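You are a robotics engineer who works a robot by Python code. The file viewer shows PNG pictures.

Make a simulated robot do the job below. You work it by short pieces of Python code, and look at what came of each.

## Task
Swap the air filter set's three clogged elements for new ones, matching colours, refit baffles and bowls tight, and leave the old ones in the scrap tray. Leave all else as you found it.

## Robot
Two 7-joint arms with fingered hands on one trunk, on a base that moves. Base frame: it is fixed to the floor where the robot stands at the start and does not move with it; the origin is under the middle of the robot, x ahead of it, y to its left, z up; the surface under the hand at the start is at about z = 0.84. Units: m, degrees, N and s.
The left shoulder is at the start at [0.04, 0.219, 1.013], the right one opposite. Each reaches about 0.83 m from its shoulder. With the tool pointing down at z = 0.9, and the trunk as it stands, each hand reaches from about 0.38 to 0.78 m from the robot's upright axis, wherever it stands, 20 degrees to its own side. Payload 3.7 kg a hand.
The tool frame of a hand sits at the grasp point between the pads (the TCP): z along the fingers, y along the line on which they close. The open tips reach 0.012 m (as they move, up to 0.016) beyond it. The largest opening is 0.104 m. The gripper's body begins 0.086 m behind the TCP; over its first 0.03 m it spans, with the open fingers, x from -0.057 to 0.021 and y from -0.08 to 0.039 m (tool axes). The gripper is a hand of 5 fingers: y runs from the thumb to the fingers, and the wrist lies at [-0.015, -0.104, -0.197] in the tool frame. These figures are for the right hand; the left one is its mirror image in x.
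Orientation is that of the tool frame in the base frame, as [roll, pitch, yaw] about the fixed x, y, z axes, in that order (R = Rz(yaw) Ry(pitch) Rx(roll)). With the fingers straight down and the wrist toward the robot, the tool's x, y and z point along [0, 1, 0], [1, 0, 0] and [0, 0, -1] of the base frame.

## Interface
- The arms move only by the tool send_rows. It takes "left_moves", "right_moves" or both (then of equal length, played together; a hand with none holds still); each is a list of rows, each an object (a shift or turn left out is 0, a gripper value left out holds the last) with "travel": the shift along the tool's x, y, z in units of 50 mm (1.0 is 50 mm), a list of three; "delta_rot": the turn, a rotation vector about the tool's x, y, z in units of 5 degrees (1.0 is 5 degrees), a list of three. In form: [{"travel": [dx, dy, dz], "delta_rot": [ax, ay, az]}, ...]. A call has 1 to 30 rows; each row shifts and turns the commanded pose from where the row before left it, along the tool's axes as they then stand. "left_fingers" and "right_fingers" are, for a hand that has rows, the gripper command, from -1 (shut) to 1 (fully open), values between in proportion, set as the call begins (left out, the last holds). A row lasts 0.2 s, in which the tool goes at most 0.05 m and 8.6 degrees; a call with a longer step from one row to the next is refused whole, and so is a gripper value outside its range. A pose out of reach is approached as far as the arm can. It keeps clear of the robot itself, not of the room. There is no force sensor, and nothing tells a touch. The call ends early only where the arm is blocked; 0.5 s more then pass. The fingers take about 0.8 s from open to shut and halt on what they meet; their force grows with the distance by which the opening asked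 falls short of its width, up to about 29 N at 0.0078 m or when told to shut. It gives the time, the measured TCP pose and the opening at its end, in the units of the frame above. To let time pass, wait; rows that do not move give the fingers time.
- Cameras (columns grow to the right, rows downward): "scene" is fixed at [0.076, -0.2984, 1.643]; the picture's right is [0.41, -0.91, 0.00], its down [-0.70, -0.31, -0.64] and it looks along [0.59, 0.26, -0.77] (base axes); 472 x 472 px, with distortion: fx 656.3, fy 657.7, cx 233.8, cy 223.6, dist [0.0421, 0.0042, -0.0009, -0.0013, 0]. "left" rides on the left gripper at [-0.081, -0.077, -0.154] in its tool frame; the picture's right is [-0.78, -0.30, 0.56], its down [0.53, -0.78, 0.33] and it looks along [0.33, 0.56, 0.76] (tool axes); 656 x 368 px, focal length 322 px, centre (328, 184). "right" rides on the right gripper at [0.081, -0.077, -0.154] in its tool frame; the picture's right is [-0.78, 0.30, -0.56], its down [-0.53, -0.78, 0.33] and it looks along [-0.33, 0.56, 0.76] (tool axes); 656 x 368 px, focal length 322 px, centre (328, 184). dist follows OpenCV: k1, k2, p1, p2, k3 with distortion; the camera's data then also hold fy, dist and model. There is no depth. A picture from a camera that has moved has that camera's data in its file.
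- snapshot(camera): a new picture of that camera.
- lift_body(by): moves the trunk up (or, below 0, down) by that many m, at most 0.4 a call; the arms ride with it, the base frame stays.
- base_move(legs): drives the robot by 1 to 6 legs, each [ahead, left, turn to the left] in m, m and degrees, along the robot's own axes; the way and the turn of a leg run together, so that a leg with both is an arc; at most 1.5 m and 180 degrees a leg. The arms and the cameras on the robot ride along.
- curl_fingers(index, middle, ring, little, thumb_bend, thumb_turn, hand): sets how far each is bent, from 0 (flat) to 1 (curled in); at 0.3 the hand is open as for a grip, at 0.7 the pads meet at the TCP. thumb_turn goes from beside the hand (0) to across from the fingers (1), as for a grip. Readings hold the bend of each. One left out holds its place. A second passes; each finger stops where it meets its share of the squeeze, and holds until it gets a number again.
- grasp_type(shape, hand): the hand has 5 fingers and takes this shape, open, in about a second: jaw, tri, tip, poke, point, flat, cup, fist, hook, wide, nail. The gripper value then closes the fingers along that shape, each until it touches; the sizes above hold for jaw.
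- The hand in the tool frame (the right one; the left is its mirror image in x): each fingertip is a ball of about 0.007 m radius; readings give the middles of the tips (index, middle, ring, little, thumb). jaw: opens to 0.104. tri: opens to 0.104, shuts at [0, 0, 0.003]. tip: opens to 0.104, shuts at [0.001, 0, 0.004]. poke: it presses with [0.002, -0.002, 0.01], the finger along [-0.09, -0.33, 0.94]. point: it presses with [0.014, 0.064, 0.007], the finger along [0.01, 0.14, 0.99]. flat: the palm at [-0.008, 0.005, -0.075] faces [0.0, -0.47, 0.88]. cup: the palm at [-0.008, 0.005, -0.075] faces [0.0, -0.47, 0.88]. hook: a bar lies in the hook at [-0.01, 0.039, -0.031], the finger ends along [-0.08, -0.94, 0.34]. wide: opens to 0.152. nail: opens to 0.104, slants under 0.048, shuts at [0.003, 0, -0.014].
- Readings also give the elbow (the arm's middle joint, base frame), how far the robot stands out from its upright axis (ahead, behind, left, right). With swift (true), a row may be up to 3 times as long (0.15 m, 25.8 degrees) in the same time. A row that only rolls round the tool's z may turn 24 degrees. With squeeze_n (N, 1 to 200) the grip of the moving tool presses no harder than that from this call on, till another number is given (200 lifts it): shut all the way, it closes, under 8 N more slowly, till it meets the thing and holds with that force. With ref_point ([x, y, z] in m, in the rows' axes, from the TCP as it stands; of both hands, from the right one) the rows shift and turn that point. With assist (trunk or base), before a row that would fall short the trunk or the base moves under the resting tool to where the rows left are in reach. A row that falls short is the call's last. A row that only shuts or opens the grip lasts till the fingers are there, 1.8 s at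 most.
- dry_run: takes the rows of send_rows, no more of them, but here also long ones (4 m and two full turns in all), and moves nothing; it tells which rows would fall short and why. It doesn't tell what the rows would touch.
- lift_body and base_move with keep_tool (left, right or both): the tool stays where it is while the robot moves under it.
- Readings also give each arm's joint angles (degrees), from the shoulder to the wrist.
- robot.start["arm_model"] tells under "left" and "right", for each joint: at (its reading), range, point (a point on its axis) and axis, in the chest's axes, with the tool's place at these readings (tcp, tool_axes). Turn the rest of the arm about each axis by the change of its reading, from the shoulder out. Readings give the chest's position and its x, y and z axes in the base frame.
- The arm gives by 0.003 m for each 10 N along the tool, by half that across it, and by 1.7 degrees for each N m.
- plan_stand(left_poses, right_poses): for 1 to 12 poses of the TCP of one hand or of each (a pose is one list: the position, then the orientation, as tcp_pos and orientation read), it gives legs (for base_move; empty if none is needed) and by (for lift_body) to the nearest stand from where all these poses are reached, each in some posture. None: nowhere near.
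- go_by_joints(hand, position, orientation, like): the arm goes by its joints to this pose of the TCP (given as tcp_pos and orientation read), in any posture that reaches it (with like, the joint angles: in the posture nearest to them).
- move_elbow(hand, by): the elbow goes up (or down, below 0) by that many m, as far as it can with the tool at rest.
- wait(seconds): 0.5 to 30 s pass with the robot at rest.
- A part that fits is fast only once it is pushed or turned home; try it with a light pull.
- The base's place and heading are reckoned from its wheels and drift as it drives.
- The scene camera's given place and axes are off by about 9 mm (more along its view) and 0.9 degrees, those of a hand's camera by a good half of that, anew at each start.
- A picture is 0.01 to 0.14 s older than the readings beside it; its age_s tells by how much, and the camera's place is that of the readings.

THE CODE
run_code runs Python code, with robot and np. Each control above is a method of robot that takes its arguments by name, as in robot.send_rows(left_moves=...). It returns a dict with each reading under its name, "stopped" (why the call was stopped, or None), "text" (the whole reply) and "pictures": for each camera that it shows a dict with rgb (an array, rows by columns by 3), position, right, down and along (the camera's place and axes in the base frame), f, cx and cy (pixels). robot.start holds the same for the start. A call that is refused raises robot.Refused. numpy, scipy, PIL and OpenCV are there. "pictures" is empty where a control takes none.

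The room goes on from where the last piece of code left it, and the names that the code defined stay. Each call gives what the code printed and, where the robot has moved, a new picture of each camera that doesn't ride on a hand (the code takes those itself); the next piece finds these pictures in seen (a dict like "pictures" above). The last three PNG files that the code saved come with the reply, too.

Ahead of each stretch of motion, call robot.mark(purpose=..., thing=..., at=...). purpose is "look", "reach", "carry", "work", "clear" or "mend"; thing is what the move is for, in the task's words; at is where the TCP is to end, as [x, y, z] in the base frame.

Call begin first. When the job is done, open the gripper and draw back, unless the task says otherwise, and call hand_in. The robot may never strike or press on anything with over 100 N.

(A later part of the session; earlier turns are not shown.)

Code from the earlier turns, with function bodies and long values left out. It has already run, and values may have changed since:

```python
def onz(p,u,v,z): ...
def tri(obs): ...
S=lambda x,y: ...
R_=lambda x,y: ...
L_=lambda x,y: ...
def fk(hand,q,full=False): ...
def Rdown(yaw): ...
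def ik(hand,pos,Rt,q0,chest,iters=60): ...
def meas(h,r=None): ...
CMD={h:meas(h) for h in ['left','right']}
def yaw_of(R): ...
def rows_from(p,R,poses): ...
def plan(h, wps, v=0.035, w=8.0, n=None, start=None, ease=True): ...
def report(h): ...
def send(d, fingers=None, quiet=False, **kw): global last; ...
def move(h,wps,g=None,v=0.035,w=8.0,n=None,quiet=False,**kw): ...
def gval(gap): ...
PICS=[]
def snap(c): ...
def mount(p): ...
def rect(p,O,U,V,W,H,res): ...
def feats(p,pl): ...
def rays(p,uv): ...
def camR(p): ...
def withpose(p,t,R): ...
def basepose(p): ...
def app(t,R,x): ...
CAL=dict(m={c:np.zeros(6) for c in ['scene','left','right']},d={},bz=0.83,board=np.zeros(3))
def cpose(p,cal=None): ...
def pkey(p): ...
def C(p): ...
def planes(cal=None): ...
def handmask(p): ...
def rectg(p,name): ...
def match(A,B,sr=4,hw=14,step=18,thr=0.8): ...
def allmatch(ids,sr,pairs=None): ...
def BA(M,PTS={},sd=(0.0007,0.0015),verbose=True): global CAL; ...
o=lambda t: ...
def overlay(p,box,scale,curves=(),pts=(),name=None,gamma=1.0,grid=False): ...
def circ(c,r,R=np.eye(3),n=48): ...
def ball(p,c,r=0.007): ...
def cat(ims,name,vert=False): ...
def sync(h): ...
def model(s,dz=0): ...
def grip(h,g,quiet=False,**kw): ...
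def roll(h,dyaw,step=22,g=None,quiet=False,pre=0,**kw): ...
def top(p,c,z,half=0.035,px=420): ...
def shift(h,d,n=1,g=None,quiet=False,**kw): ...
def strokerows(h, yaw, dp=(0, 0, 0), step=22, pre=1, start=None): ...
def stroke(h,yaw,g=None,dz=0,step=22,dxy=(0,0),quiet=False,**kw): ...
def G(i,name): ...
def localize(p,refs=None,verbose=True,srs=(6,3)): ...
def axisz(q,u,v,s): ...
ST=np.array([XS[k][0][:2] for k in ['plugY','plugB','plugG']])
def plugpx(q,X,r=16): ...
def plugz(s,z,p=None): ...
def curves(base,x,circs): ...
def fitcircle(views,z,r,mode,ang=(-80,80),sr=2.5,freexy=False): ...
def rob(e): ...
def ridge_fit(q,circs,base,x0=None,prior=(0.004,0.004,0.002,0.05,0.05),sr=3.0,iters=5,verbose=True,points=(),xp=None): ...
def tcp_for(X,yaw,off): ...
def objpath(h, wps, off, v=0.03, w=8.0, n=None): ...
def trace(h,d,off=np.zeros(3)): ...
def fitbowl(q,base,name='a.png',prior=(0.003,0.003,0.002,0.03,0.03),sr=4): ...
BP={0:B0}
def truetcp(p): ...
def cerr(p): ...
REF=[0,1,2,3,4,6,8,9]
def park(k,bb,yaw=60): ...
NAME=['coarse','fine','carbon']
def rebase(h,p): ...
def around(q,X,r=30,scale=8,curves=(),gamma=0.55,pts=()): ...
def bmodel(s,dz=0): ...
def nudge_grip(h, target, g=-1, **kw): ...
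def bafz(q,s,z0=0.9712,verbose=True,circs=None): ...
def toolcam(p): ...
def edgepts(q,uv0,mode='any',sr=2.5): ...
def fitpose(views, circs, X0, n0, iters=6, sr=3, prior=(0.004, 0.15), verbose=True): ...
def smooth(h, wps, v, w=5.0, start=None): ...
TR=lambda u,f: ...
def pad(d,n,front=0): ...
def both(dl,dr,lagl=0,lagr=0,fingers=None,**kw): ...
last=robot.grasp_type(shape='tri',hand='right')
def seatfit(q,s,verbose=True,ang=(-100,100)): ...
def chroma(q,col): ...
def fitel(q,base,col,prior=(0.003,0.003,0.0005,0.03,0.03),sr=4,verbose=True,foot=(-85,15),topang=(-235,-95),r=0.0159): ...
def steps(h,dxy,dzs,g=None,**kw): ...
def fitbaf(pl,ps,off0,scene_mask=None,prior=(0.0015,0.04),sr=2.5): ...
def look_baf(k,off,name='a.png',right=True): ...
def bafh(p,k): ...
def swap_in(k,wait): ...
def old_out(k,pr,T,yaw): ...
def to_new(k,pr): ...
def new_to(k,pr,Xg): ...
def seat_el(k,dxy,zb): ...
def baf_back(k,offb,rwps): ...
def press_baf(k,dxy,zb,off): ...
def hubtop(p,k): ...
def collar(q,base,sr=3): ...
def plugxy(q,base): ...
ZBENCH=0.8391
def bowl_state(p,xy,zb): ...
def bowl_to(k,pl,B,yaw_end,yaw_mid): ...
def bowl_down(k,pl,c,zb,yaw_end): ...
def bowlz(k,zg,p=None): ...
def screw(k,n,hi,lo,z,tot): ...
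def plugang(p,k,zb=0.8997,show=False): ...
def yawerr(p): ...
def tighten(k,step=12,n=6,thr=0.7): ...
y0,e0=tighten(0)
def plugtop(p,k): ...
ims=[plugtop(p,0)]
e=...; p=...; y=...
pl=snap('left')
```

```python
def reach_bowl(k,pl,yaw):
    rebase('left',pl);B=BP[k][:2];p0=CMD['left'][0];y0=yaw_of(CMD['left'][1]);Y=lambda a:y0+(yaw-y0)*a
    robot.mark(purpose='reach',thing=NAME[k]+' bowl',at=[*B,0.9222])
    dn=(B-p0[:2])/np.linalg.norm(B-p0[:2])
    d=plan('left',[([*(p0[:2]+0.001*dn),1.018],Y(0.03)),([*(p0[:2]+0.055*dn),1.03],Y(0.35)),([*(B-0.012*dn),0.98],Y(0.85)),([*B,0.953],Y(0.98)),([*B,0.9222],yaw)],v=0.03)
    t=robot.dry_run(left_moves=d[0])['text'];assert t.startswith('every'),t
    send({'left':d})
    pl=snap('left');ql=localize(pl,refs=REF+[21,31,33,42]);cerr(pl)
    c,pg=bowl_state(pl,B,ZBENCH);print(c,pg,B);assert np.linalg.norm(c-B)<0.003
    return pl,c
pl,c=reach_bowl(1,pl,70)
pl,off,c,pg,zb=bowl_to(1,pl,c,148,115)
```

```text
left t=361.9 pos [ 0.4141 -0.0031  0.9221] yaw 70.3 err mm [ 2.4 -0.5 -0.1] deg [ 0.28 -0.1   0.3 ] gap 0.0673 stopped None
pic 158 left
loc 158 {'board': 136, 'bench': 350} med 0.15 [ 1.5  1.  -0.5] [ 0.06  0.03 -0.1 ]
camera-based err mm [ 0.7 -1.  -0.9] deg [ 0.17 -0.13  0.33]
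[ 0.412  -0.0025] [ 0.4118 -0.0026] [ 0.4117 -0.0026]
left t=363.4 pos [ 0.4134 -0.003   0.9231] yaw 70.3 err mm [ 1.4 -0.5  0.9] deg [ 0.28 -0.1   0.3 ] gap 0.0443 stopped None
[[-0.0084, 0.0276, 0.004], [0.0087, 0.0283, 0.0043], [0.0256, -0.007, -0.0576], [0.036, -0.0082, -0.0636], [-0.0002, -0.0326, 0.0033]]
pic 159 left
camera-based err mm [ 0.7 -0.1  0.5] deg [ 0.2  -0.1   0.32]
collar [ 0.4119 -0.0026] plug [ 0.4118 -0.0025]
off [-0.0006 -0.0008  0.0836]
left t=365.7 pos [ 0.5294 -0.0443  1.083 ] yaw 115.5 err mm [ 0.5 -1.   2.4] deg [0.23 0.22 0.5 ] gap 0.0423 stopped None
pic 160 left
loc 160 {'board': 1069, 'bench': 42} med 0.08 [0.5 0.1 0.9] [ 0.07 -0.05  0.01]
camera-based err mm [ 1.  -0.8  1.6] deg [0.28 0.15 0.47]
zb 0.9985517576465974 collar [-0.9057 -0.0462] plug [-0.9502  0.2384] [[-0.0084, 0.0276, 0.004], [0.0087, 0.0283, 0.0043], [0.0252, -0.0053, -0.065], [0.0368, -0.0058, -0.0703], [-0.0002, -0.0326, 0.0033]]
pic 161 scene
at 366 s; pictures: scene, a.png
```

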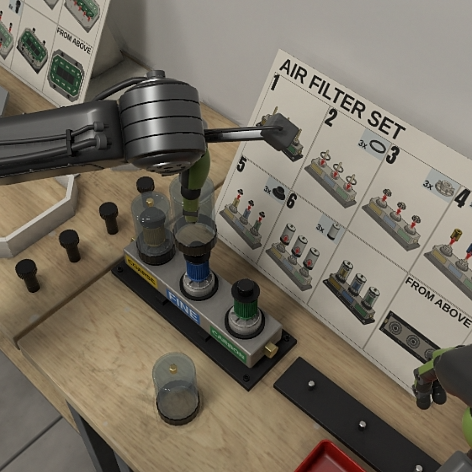

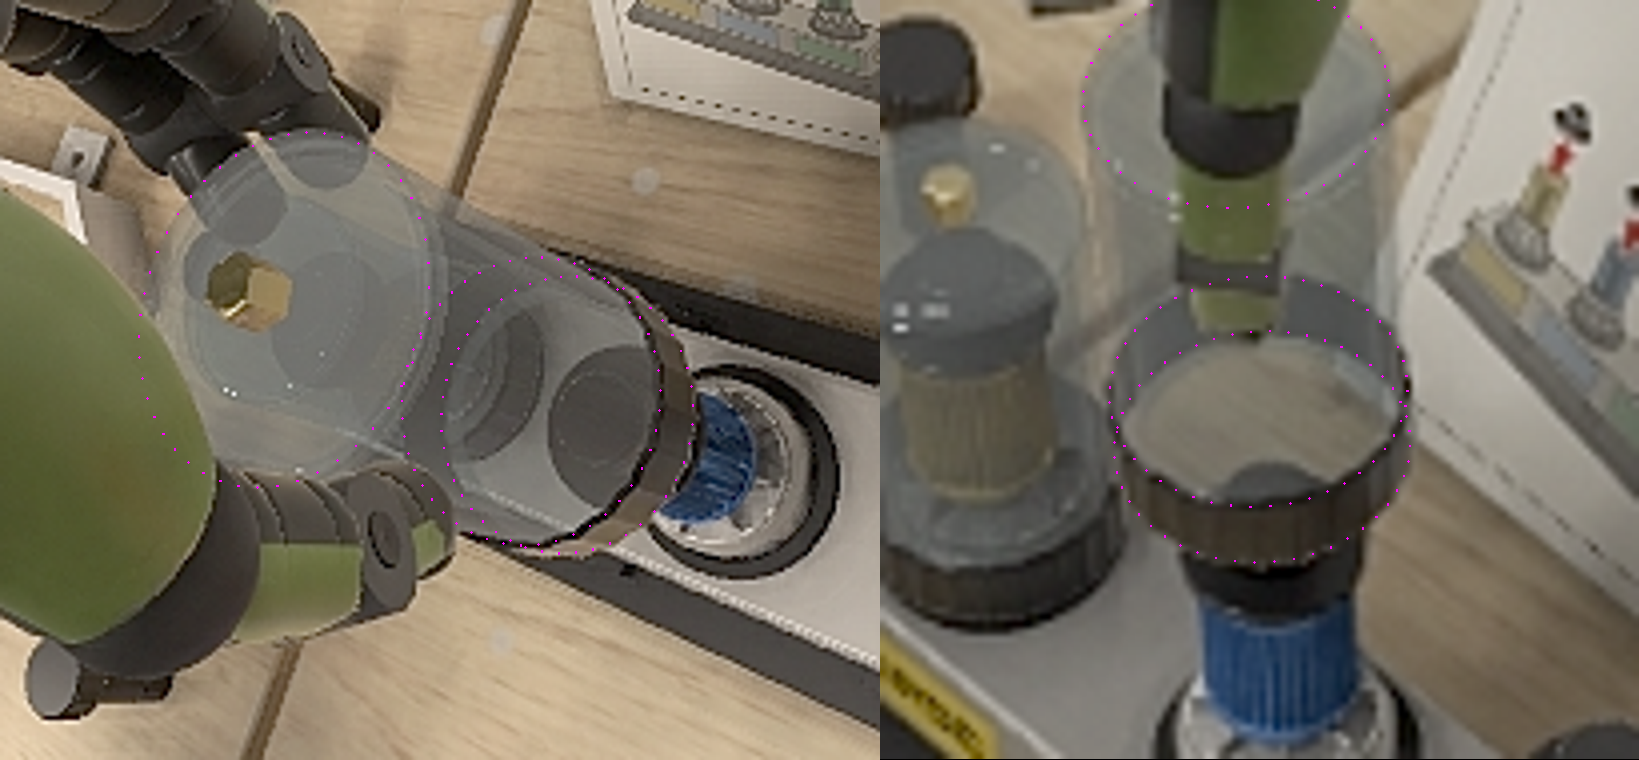

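```python
pl,c,zb=bowl_down(1,pl,c,zb,148)
```

```text
left t=367.4 pos [ 0.5292 -0.0432  1.0003] yaw 148.3 err mm [-0.7  0.5  0.7] deg [ 0.08 -0.05  0.3 ] gap 0.042 stopped None
pic 162 left
loc 162 {'board': 537, 'bench': 85} med 0.09 [0.9 0.  1.5] [-0.01 -0.05  0.01]
camera-based err mm [-0.4  0.9 -0.8] deg [ 0.12 -0.02  0.31]
zb 0.9151742967949323 collar [-0.3961  1.2616] plug [-1.204   1.2104] [[-0.0084, 0.0276, 0.004], [0.0087, 0.0283, 0.0043], [0.0247, -0.0042, -0.0651], [0.0368, -0.0058, -0.0703], [-0.0013, -0.0313, 0.0038]] [119.6, -12.8, -99.6, 51.6, 88.3, -113.2, 113.1]
pic 163 scene
scene collar [-0.3526  1.2319]
at 367 s; pictures: scene, a.png
```

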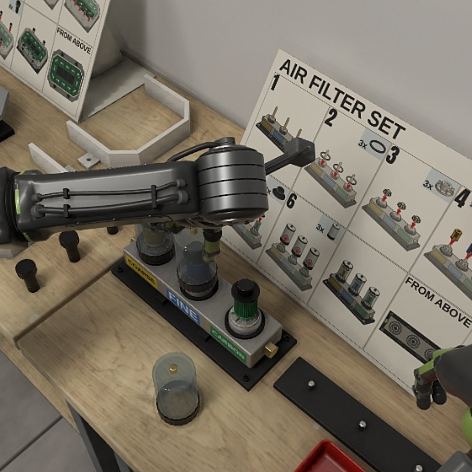

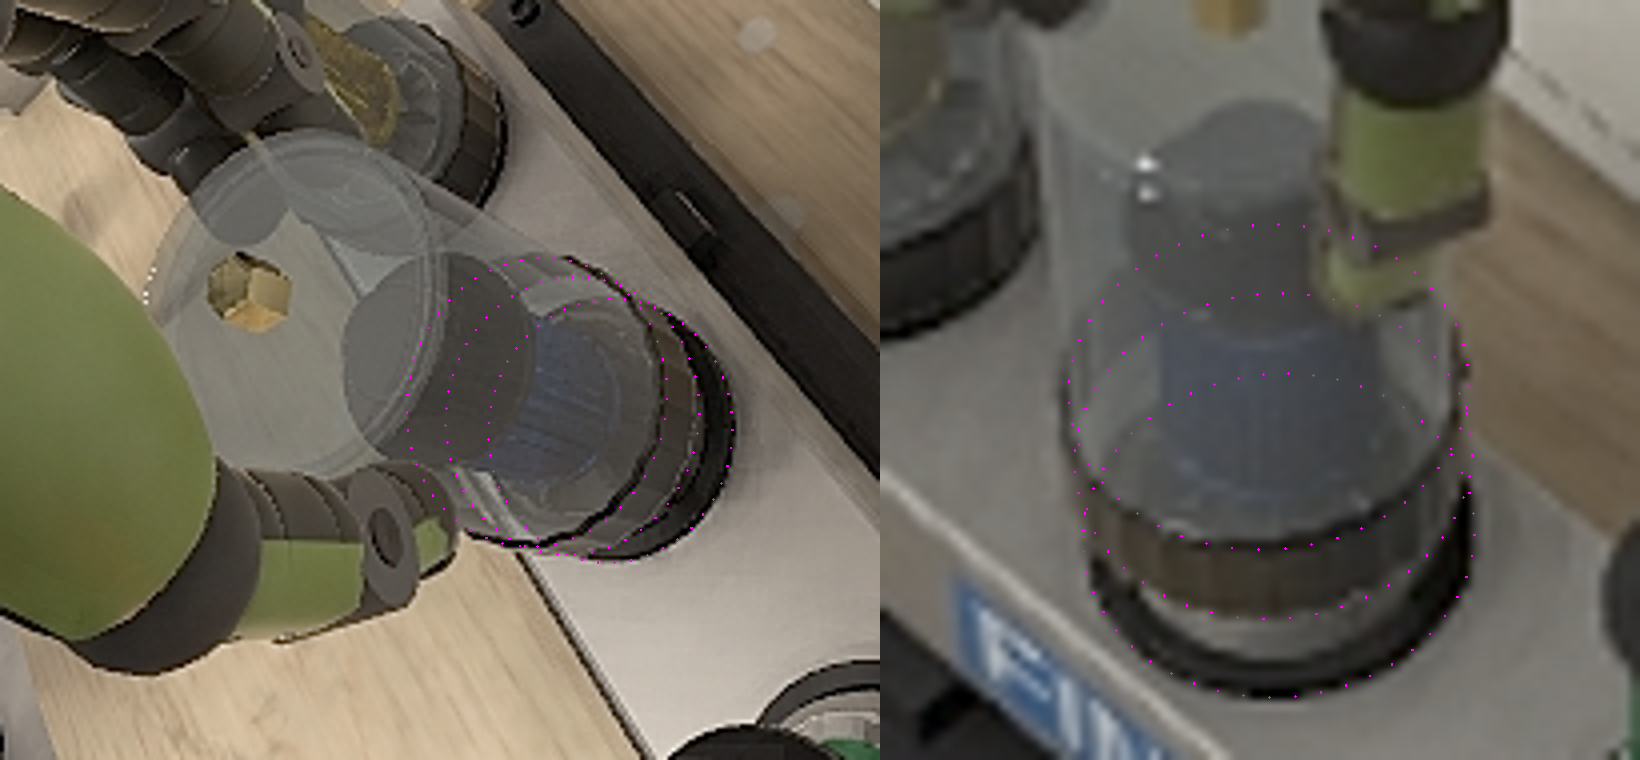

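```python
robot.mark(purpose='work',thing='fine bowl',at=[*ST[1],0.9833])
steps('left',[0.0004,-0.0012],[-0.003,-0.003,-0.003,-0.002])
z,pl=bowlz(1,0.9057);cerr(pl);assert z<0.9068
stroke('left',-20,dz=-0.001,step=20)
z2,pl=bowlz(1,0.905);cerr(pl);assert z-z2>0.0004
z,tot,pl=screw(1,5,148,-20,z2,168)
overlay(C(pl),(240,150,460,340),4,[circ([*ST[1],z+0.0199],0.0268)],gamma=0.7,name='a.png');
```

```text
left t=368.4 pos [ 0.5302 -0.0448  0.9898] yaw 148.2 err mm [-0.1  0.1  1.2] deg [ 0.03 -0.14  0.2 ] gap 0.042 stopped None
pic 164 left
above seat: by plug 5.9 (side 0.1), by collar 5.8 mm thumb [-0.0009, -0.0322, 0.0026]
camera-based err mm [-0.3  1.1  0.2] deg [ 0.09 -0.11  0.22]
left t=370.8 pos [ 0.53   -0.046   0.9887] yaw -19.7 err mm [-0.3 -1.1  1.1] deg [-0.16 -0.15  0.3 ] gap 0.042 stopped None
pic 165 left
above seat: by plug 5.8 (side 0.2), by collar 6.1 mm thumb [0.0023, -0.0307, 0.0031]
camera-based err mm [-0.3 -0.   0.5] deg [-0.27 -0.08  0.19]
Traceback (most recent call last):
  File "code111", line 6, in <module>
    z2,pl=bowlz(1,0.905);cerr(pl);assert z-z2>0.0004
                                         ^^^^^^^^^^^
AssertionError
at 371 s; pictures: scene
```

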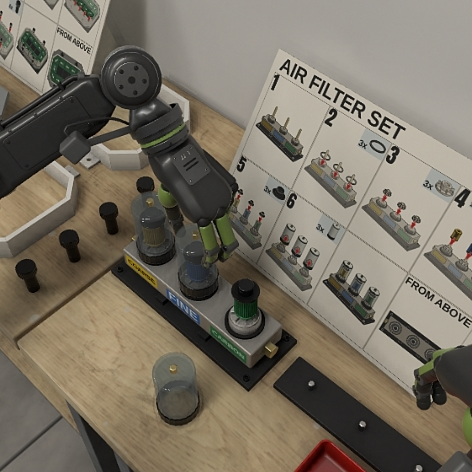

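```python
for i,z_ in [(23,0.8997),(24,0.9007),(28,0.9046),(29,0.9055),(164,0.9057),(165,0.905)]: print(i,end=' ');bowlz(1,z_,PICS[i])
overlay(C(pl),(240,150,460,340),4,[circ([*ST[1],0.905+0.0199],0.0268)],gamma=0.7,name='a.png');
```

```text
23 above seat: by plug 0.5 (side 0.2), by collar 0.8 mm thumb [0.0023, -0.0307, 0.0031]
24 above seat: by plug 1.1 (side 0.1), by collar 1.0 mm thumb [0.0023, -0.0307, 0.0031]
28 above seat: by plug 4.8 (side 0.2), by collar 4.8 mm thumb [0.0023, -0.0307, 0.0031]
29 above seat: by plug 5.7 (side 0.3), by collar 5.6 mm thumb [0.0023, -0.0307, 0.0031]
164 above seat: by plug 5.9 (side 0.1), by collar 5.8 mm thumb [0.0023, -0.0307, 0.0031]
165 above seat: by plug 5.8 (side 0.2), by collar 6.1 mm thumb [0.0023, -0.0307, 0.0031]
at 371 s; pictures: a.png
```

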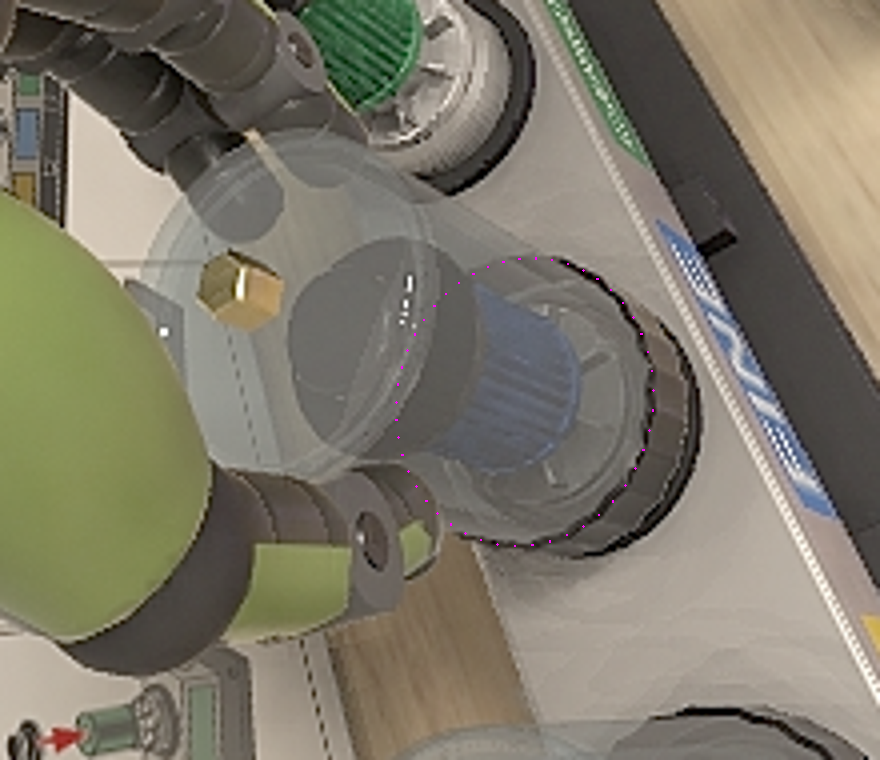

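```python
robot.mark(purpose='work',thing='fine bowl',at=[float(ST[1][0]),float(ST[1][1]),0.983])
z,tot,pl=screw(1,5,148,-20,z2,168)
print(z,tot,CMD['left'][0])
cat([around(C(pl),[*ST[1],0.96],70,5,gamma=0.8)],'a.png')
```

```text
336 pic 166 left
above seat: by plug 4.7 (side 0.1), by collar 4.9 mm thumb [0.0018, -0.0306, 0.0027]
camera-based err mm [ 1.1 -0.7 -1.1] deg [-0.37 -0.09  0.22]
504 pic 167 left
above seat: by plug 3.9 (side 0.0), by collar 4.0 mm thumb [0.0014, -0.0297, 0.0025]
camera-based err mm [ 0.4 -0.4 -1.3] deg [-0.12 -0.11  0.3 ]
672 pic 168 left
above seat: by plug 2.9 (side 0.0), by collar 3.2 mm thumb [0.0019, -0.0294, 0.0028]
camera-based err mm [ 0.9 -0.9 -1. ] deg [-0.29 -0.22  0.09]
840 pic 169 left
above seat: by plug 2.0 (side 0.2), by collar 2.1 mm thumb [0.001, -0.0296, 0.0041]
camera-based err mm [ 1.9 -0.9 -0.1] deg [-0.57 -0.26  0.33]
1008 pic 170 left
above seat: by plug 1.0 (side 0.3), by collar 1.1 mm thumb [0.0023, -0.0297, 0.0037]
camera-based err mm [ 0.3  0.4 -1. ] deg [-0.44 -0.33  0.11]
0.9007120398373931 1008 [ 0.5303 -0.0449  0.9829]
at 404 s; pictures: scene, a.png
```

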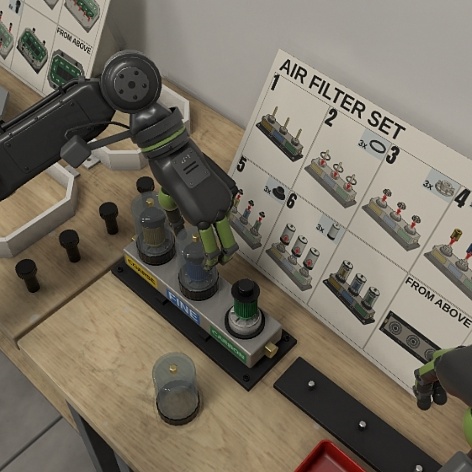

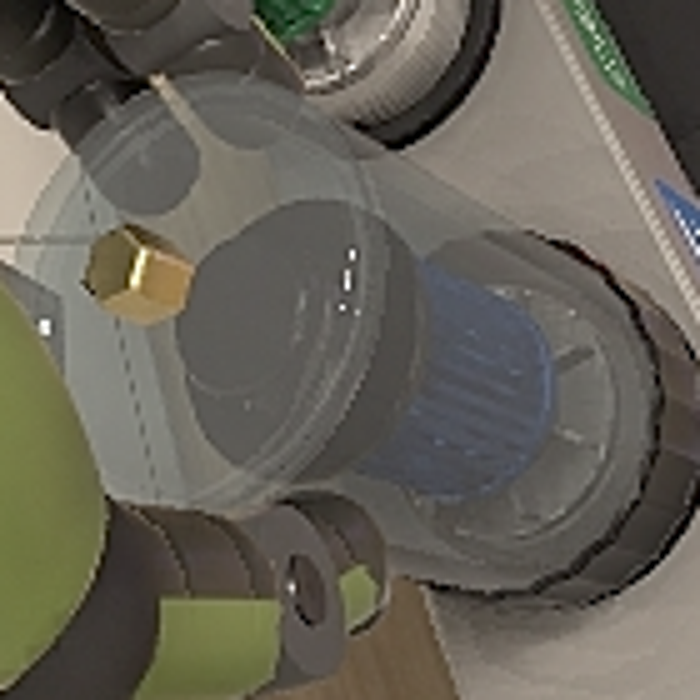

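```python
stroke('left',125,g=gval(0.064),quiet=True)
stroke('left',70,g=-1,dz=-0.0003,squeeze_n=29,step=16,quiet=True)
z,pl=bowlz(1,0.9);cerr(pl)
y0,e0=tighten(1,step=12,n=6,thr=0.7)
```

```text
pic 171 left
above seat: by plug 0.1 (side 0.5), by collar 0.4 mm thumb [0.0001, -0.0283, 0.003]
camera-based err mm [ 1.   3.  -0.7] deg [ 0.38 -0.54  0.54]
pic 172 left
yaw 58 give -0.05 [0.9 0.7 0. ] [-9.4  9.1 -0.8] None
pic 173 left
yaw 46 give 0.25 [1.7 0.6 0.1] [-9.4  9.1 -2.1] None
pic 174 left
yaw 34 give 0.76 [ 3.1  0.9 -0. ] [-9.4  9.1 -4.9] None
at 412 s; pictures: scene, a.png
```

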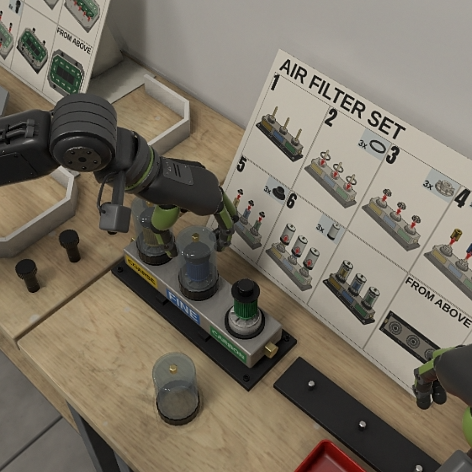

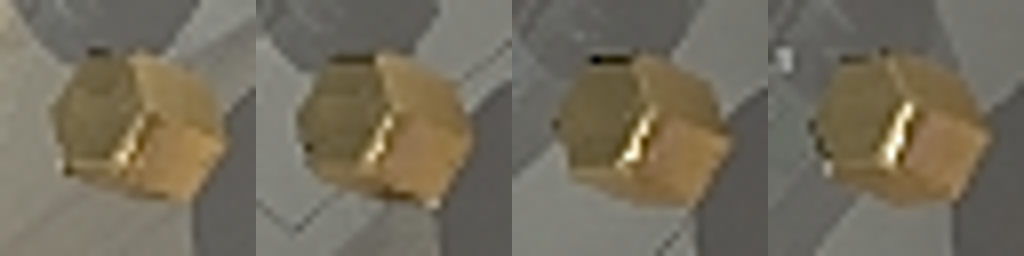

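```python
ims=[around(C(PICS[-1]),[*ST[1],1.003],16,8,gamma=0.8)]
roll('left',-8,4.1,quiet=True);p=snap('left');localize(p,refs=REF+[21,31,33,42],verbose=False);y,e=yawerr(p)
print('yaw',round(yaw_of(CMD['left'][1])),'give %.2f'%(y-y0),(e-e0).round(1),np.array(last['left_fingertips'])*1000,last['stopped'])
ims.append(around(C(p),[*ST[1],1.003],16,8,gamma=0.8))
cat(ims,'a.png')
cat([around(C(p),[*ST[1],0.96],90,4,gamma=0.8)],'b.png')
```

```text
pic 175 left
yaw 26 give 1.48 [ 4.8  1.3 -0.2] [[ -7.5  30.1   4.1]
 [ 10.2  26.1   2.9]
 [ 25.   -4.7 -65.6]
 [ 37.2  -5.6 -69.6]
 [ -5.  -27.2   2.7]] None
at 412 s; pictures: scene, a.png, b.png
```

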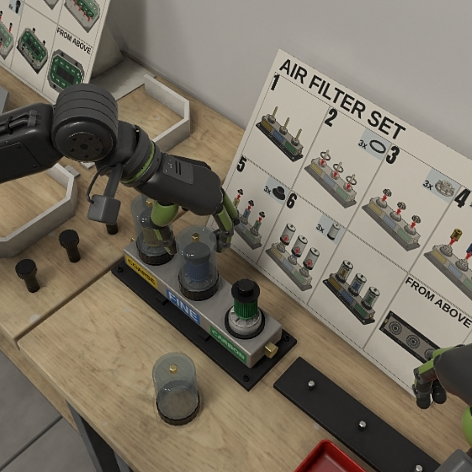

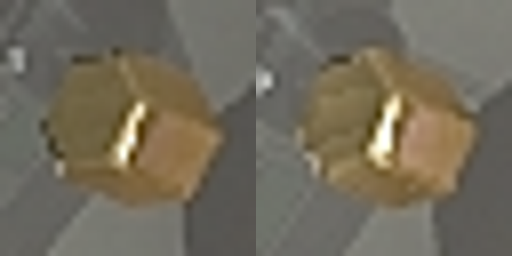

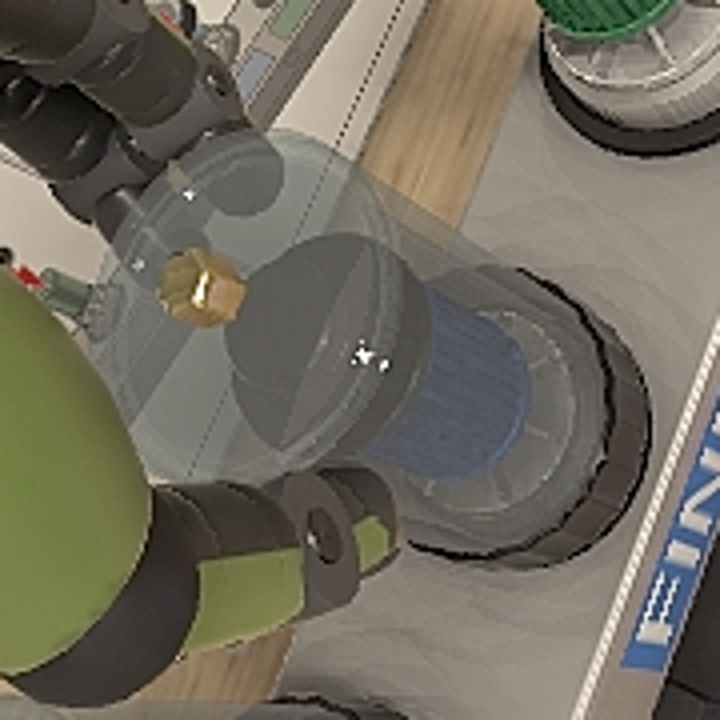

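```python
robot.mark(purpose='clear',thing='fine bowl',at=list(map(float,CMD['left'][0])))
grip('left',gval(0.066),quiet=True)
z,pl=bowlz(1,0.8997);cerr(pl)
print(CMD['left'][0],yaw_of(CMD['left'][1]),BP)
cat([around(C(pl),[*ST[1],0.96],90,4,gamma=0.8)],'a.png')
```

```text
pic 176 left
above seat: by plug 0.4 (side 0.0), by collar 0.5 mm thumb [-0.0005, -0.0403, 0.003]
camera-based err mm [-0.8  1.8 -1. ] deg [-0.22  0.01  0.39]
[ 0.5303 -0.0449  0.9826] 26.000000000000018 {0: array([0.4391, 0.0769, 0.8412]), 1: array([ 0.4117, -0.0026,  0.8406]), 2: array([ 0.3831, -0.0829,  0.8407])}
at 414 s; pictures: scene, a.png
```

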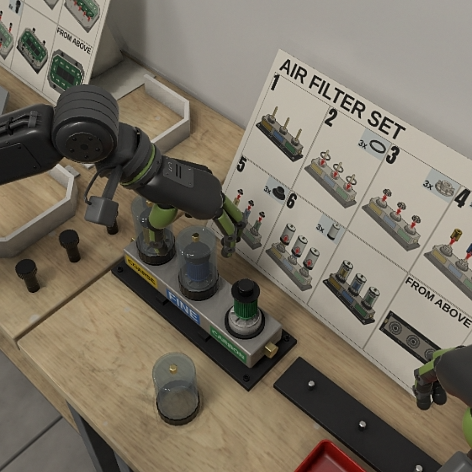

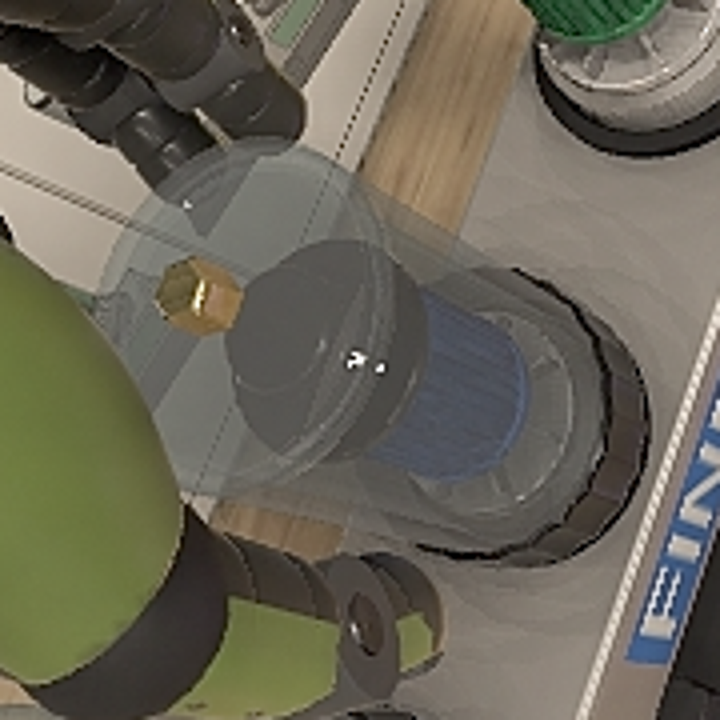

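```python
pl,c=reach_bowl(2,pl,48)
cat([overlay(C(pl),(200,100,500,368),3,[circ([*c,ZBENCH+0.0199],0.0268)],gamma=0.8)],'a.png')
```

```text
left t=416.8 pos [ 0.3831 -0.0832  0.9236] yaw 48.2 err mm [ 0.  -0.3  1.4] deg [ 0.08 -0.21  0.2 ] gap 0.0664 stopped None
pic 177 left
loc 177 {'board': 531, 'bench': 518} med 0.08 [-0.6  0.9  0.8] [0.04 0.1  0.04]
camera-based err mm [0.5 0.4 0.6] deg [ 0.05 -0.14  0.11]
[ 0.3833 -0.083 ] [ 0.3829 -0.083 ] [ 0.3831 -0.0829]
at 417 s; pictures: scene, a.png
```

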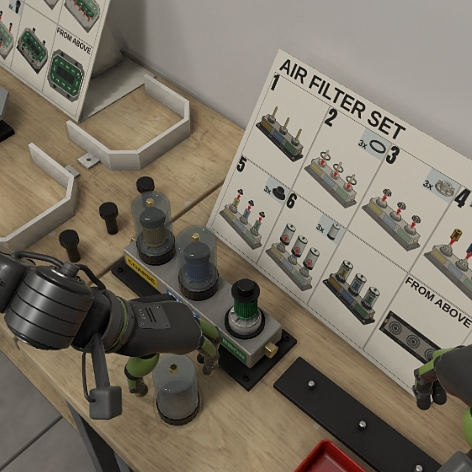

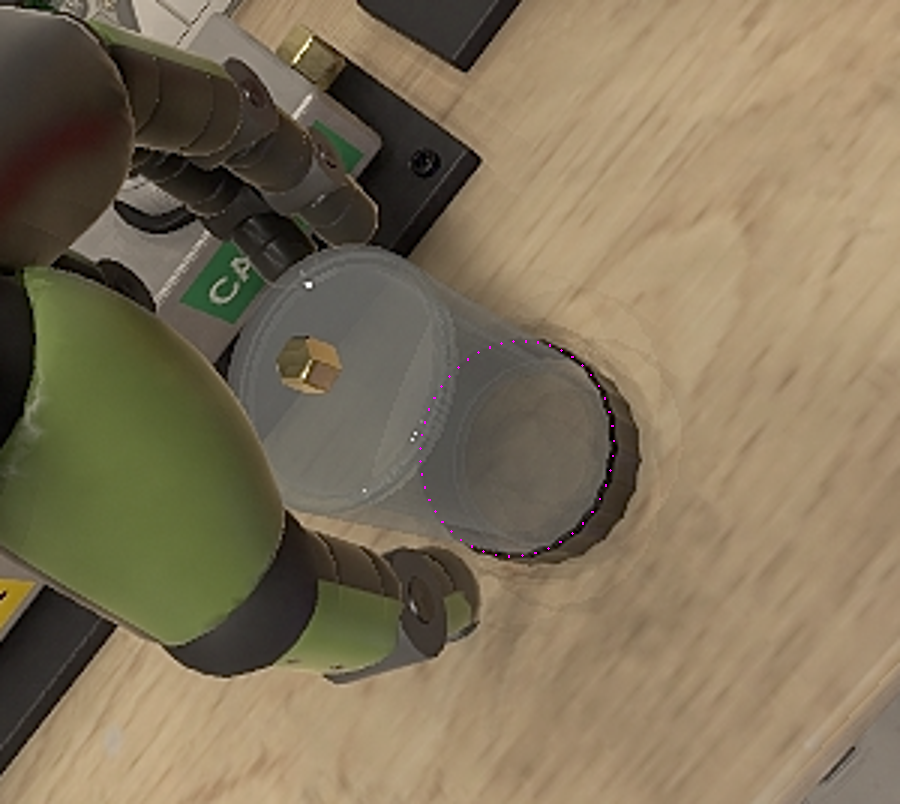

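```python
pl,off,c,pg,zb=bowl_to(2,pl,c,yaw_end=122,yaw_mid=95)
```

```text
left t=418.8 pos [ 0.3828 -0.085   0.9233] yaw 48.2 err mm [-0.5 -2.   1.1] deg [ 0.08 -0.21  0.2 ] gap 0.0429 stopped None
[[-0.0078, 0.0285, 0.0039], [0.009, 0.0292, 0.0045], [0.0252, -0.0063, -0.063], [0.036, -0.0073, -0.0684], [0.0005, -0.0308, 0.0026]]
pic 178 left
camera-based err mm [-0.5 -0.7  0.5] deg [ 0.07 -0.12  0.14]
collar [ 0.3834 -0.0829] plug [ 0.3832 -0.0825]
off [ 0.0007 -0.0001  0.0836]
left t=421.2 pos [ 0.4994 -0.1261  1.0815] yaw 95.5 err mm [ 0.1 -0.4  0.9] deg [ 0.21 -0.08  0.5 ] gap 0.0428 stopped None
pic 179 left
loc 179 {'board': 1224, 'bench': 121} med 0.07 [-0.   0.6  0.4] [-0.06 -0.07  0.08]
camera-based err mm [-0.3  0.3  0.6] deg [ 0.33 -0.03  0.49]
zb 0.99756362983056 collar [-2.1815  1.4972] plug [-2.2677  1.4463] [[-0.0078, 0.0285, 0.0039], [0.009, 0.0292, 0.0045], [0.0254, -0.0038, -0.0646], [0.037, -0.006, -0.0698], [0.0005, -0.0308, 0.0026]]
pic 180 scene
at 421 s; pictures: scene, a.png
```

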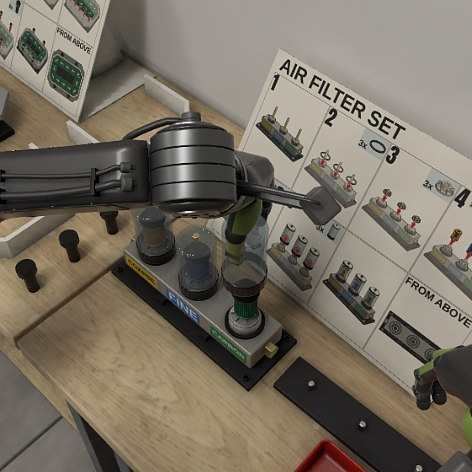

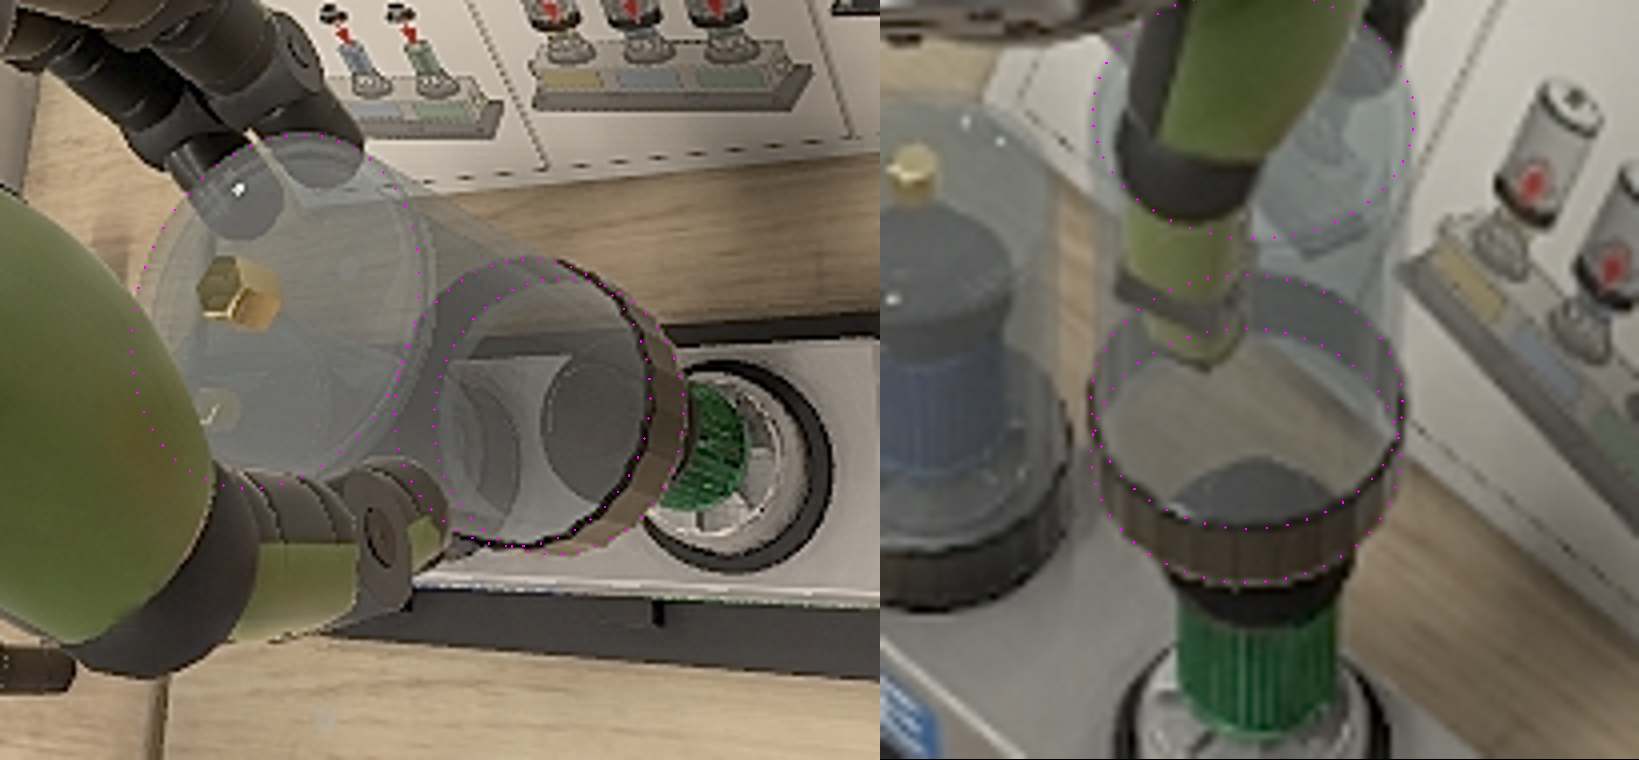

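```python
pl,c,zb=bowl_down(2,pl,c,zb,122)
```

```text
left t=423.3 pos [ 0.5017 -0.1287  0.9986] yaw 122.2 err mm [ 0.1 -2.5 -1. ] deg [-0.   0.   0.2] gap 0.0428 stopped None
pic 181 left
loc 181 {'board': 1068, 'bench': 8} med 0.08 [-0.7  0.   0.4] [ 0.02 -0.1   0.09]
camera-based err mm [ 0.1 -1.4 -0.6] deg [0.13 0.03 0.16]
zb 0.9153846082242457 collar [ 0.1974 -1.6316] plug [-0.1577 -1.4433] [[-0.0078, 0.0285, 0.0039], [0.0087, 0.028, 0.0043], [0.0243, -0.0044, -0.065], [0.037, -0.006, -0.0698], [-0.0009, -0.0308, 0.0037]] [121.5, -17.6, -95.8, 55.5, 86.4, -102.7, 99.4]
pic 182 scene
scene collar [ 0.0059 -1.5636]
at 423 s; pictures: scene, a.png
```

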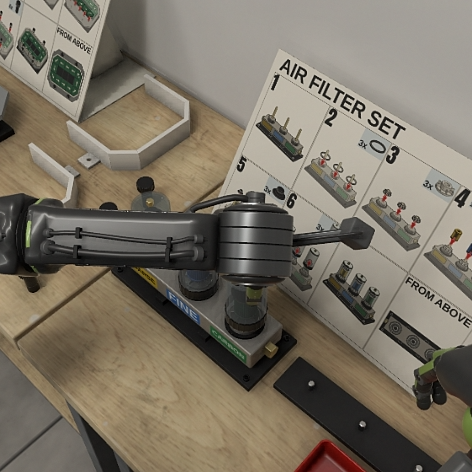

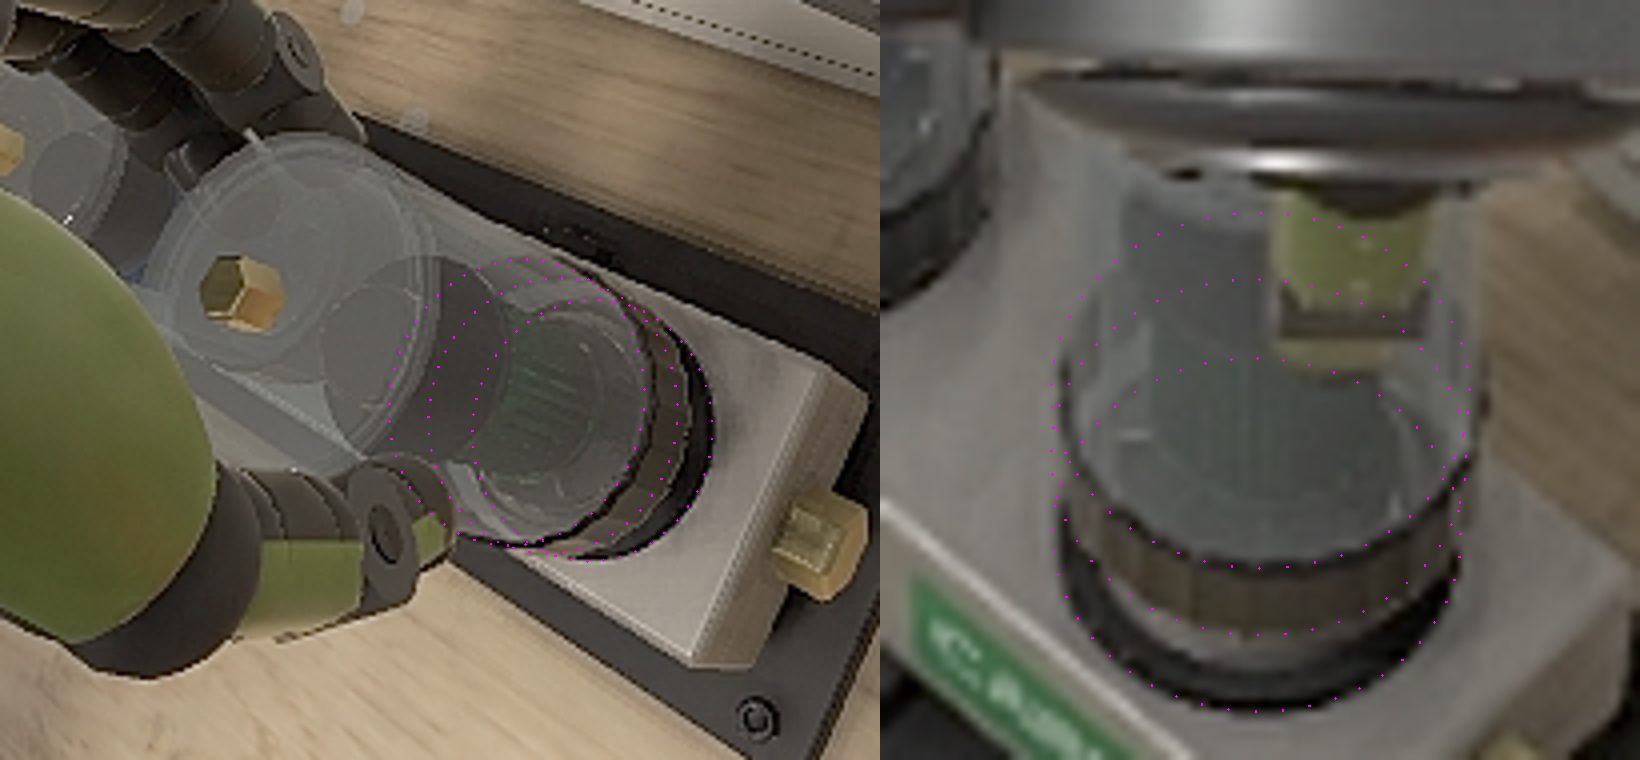

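```python
steps('left',(-0.0001,0.0015),[-0.002,-0.003,-0.003,-0.003])
z2,pl=bowlz(2,0.9057);cerr(pl);print(last['left_fingertips'])
print('seated ref:');_=bowlz(2,0.8997,PICS[33])
s=ST[2];cv=[circ([*s,z2+0.0199],0.0268),circ([*s,z2+0.004],0.027)]
ps=snap('scene')
cat([overlay(C(pl),(240,150,460,340),4,cv,gamma=0.7),around(C(ps),[*s,0.935],38,10,cv,gamma=0.7)],'a.png')
```

```text
left t=424.3 pos [ 0.5037 -0.1274  0.9895] yaw 122.1 err mm [ 2.2 -2.7  0.9] deg [0.08 0.05 0.1 ] gap 0.0427 stopped None
pic 183 left
above seat: by plug 6.1 (side 0.3), by collar 6.6 mm thumb [0.0009, -0.031, 0.0034]
camera-based err mm [ 0.8 -2.   0.6] deg [0.09 0.03 0.13]
[[-0.0078, 0.0285, 0.0039], [0.0091, 0.0293, 0.0036], [0.0243, -0.0044, -0.065], [0.037, -0.006, -0.0698], [0.0009, -0.031, 0.0034]]
seated ref:
above seat: by plug 0.4 (side 0.1), by collar 0.7 mm thumb [0.0009, -0.031, 0.0034]
pic 184 scene
at 424 s; pictures: scene, a.png
```

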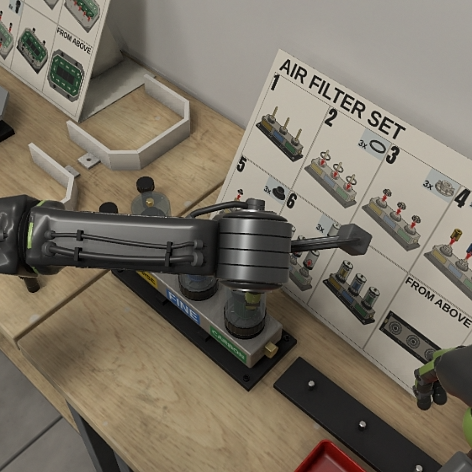

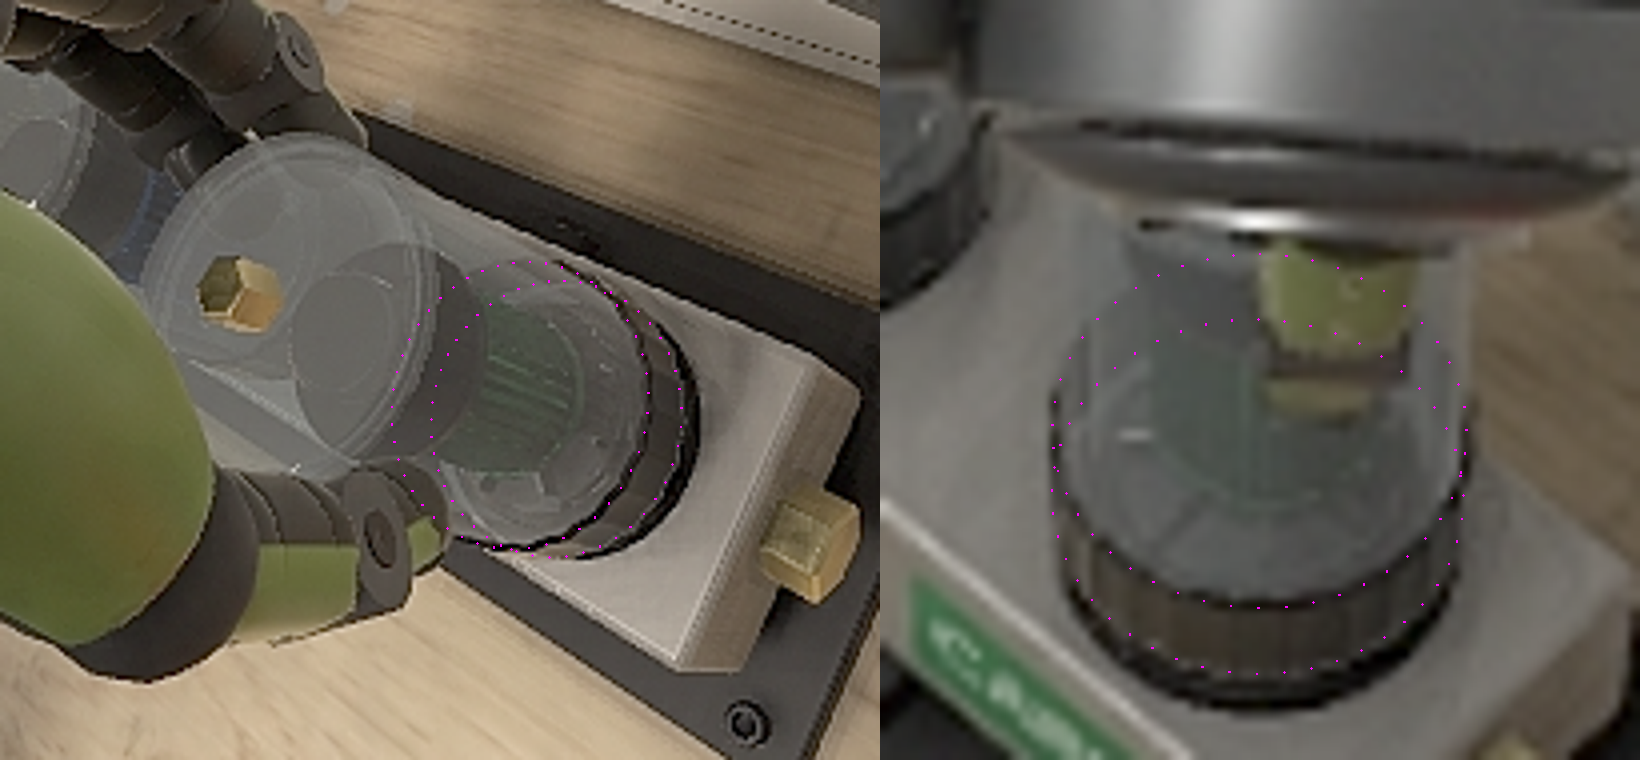

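```python
robot.mark(purpose='work',thing='carbon bowl',at=[float(ST[2][0]),float(ST[2][1]),0.983])
dxy=np.array(ST[2][:2])-CMD['left'][0][:2];print(dxy,CMD['left'][0])
stroke('left',-20,dz=-0.002*142/360,dxy=tuple(dxy),step=18)
z2,pl=bowlz(2,0.905);cerr(pl);print(last['left_fingertips'])
cat([around(C(pl),[*ST[2],0.96],90,4,gamma=0.8)],'a.png')
```

```text
[-0.0004 -0.001 ] [ 0.5015 -0.1247  0.9886]
left t=426.6 pos [ 0.5021 -0.1263  0.9886] yaw -19.8 err mm [ 1.1 -0.6  0.8] deg [-0.21  0.29  0.2 ] gap 0.0428 stopped None
pic 185 left
above seat: by plug 5.8 (side 0.1), by collar 6.0 mm thumb [-0.0014, -0.0318, 0.0029]
camera-based err mm [-0.4 -0.6  0.6] deg [-0.14  0.38  0.21]
[[-0.0078, 0.0285, 0.0039], [0.009, 0.0279, 0.0043], [0.0243, -0.0044, -0.065], [0.037, -0.006, -0.0698], [-0.0014, -0.0318, 0.0029]]
at 427 s; pictures: scene, a.png
```

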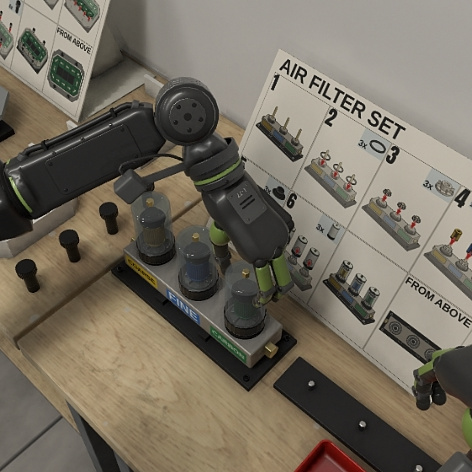

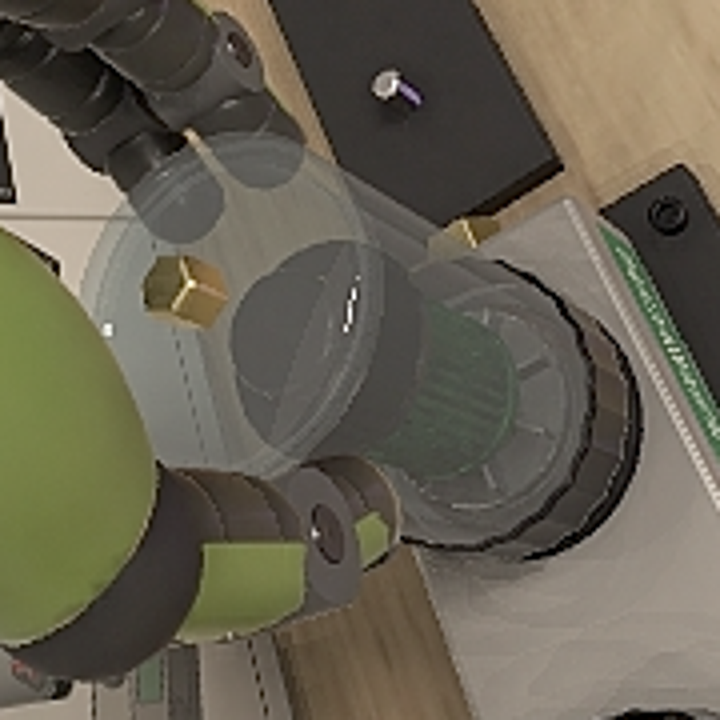

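```python
z,tot,pl=screw(2,6,122,-20,z2,142)
print(z,tot,CMD['left'][0])
cat([around(C(pl),[*ST[2],0.96],90,4,gamma=0.8)],'a.png')
```

```text
284 pic 186 left
above seat: by plug 4.9 (side 0.0), by collar 5.0 mm thumb [-0.0001, -0.0307, 0.0023]
camera-based err mm [-0.1 -1.1 -0.9] deg [-0.17  0.29  0.21]
426 pic 187 left
above seat: by plug 4.2 (side 0.1), by collar 4.4 mm thumb [-0.001, -0.0298, 0.0037]
camera-based err mm [-0.3 -0.9 -1.5] deg [-0.06  0.16  0.02]
568 pic 188 left
above seat: by plug 3.6 (side 0.2), by collar 3.6 mm thumb [-0.0009, -0.0311, 0.0038]
camera-based err mm [-0.4 -0.6 -1. ] deg [-0.17  0.06  0.29]
710 pic 189 left
above seat: by plug 2.4 (side 0.1), by collar 2.5 mm thumb [-0.0009, -0.0309, 0.002]
camera-based err mm [ 0.2 -1.1 -1.3] deg [0.05 0.2  0.22]
852 pic 190 left
above seat: by plug 1.8 (side 0.1), by collar 2.2 mm thumb [-0.0014, -0.031, 0.0029]
camera-based err mm [-0.5 -1.1 -1. ] deg [-0.24  0.14 -0.06]
994 pic 191 left
above seat: by plug 1.2 (side 0.2), by collar 1.3 mm thumb [-0.0018, -0.0315, 0.0031]
camera-based err mm [-0.8 -0.9 -0.8] deg [-0.03  0.2   0.18]
0.9009384117746677 994 [ 0.501  -0.1257  0.983 ]
at 464 s; pictures: scene, a.png
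```

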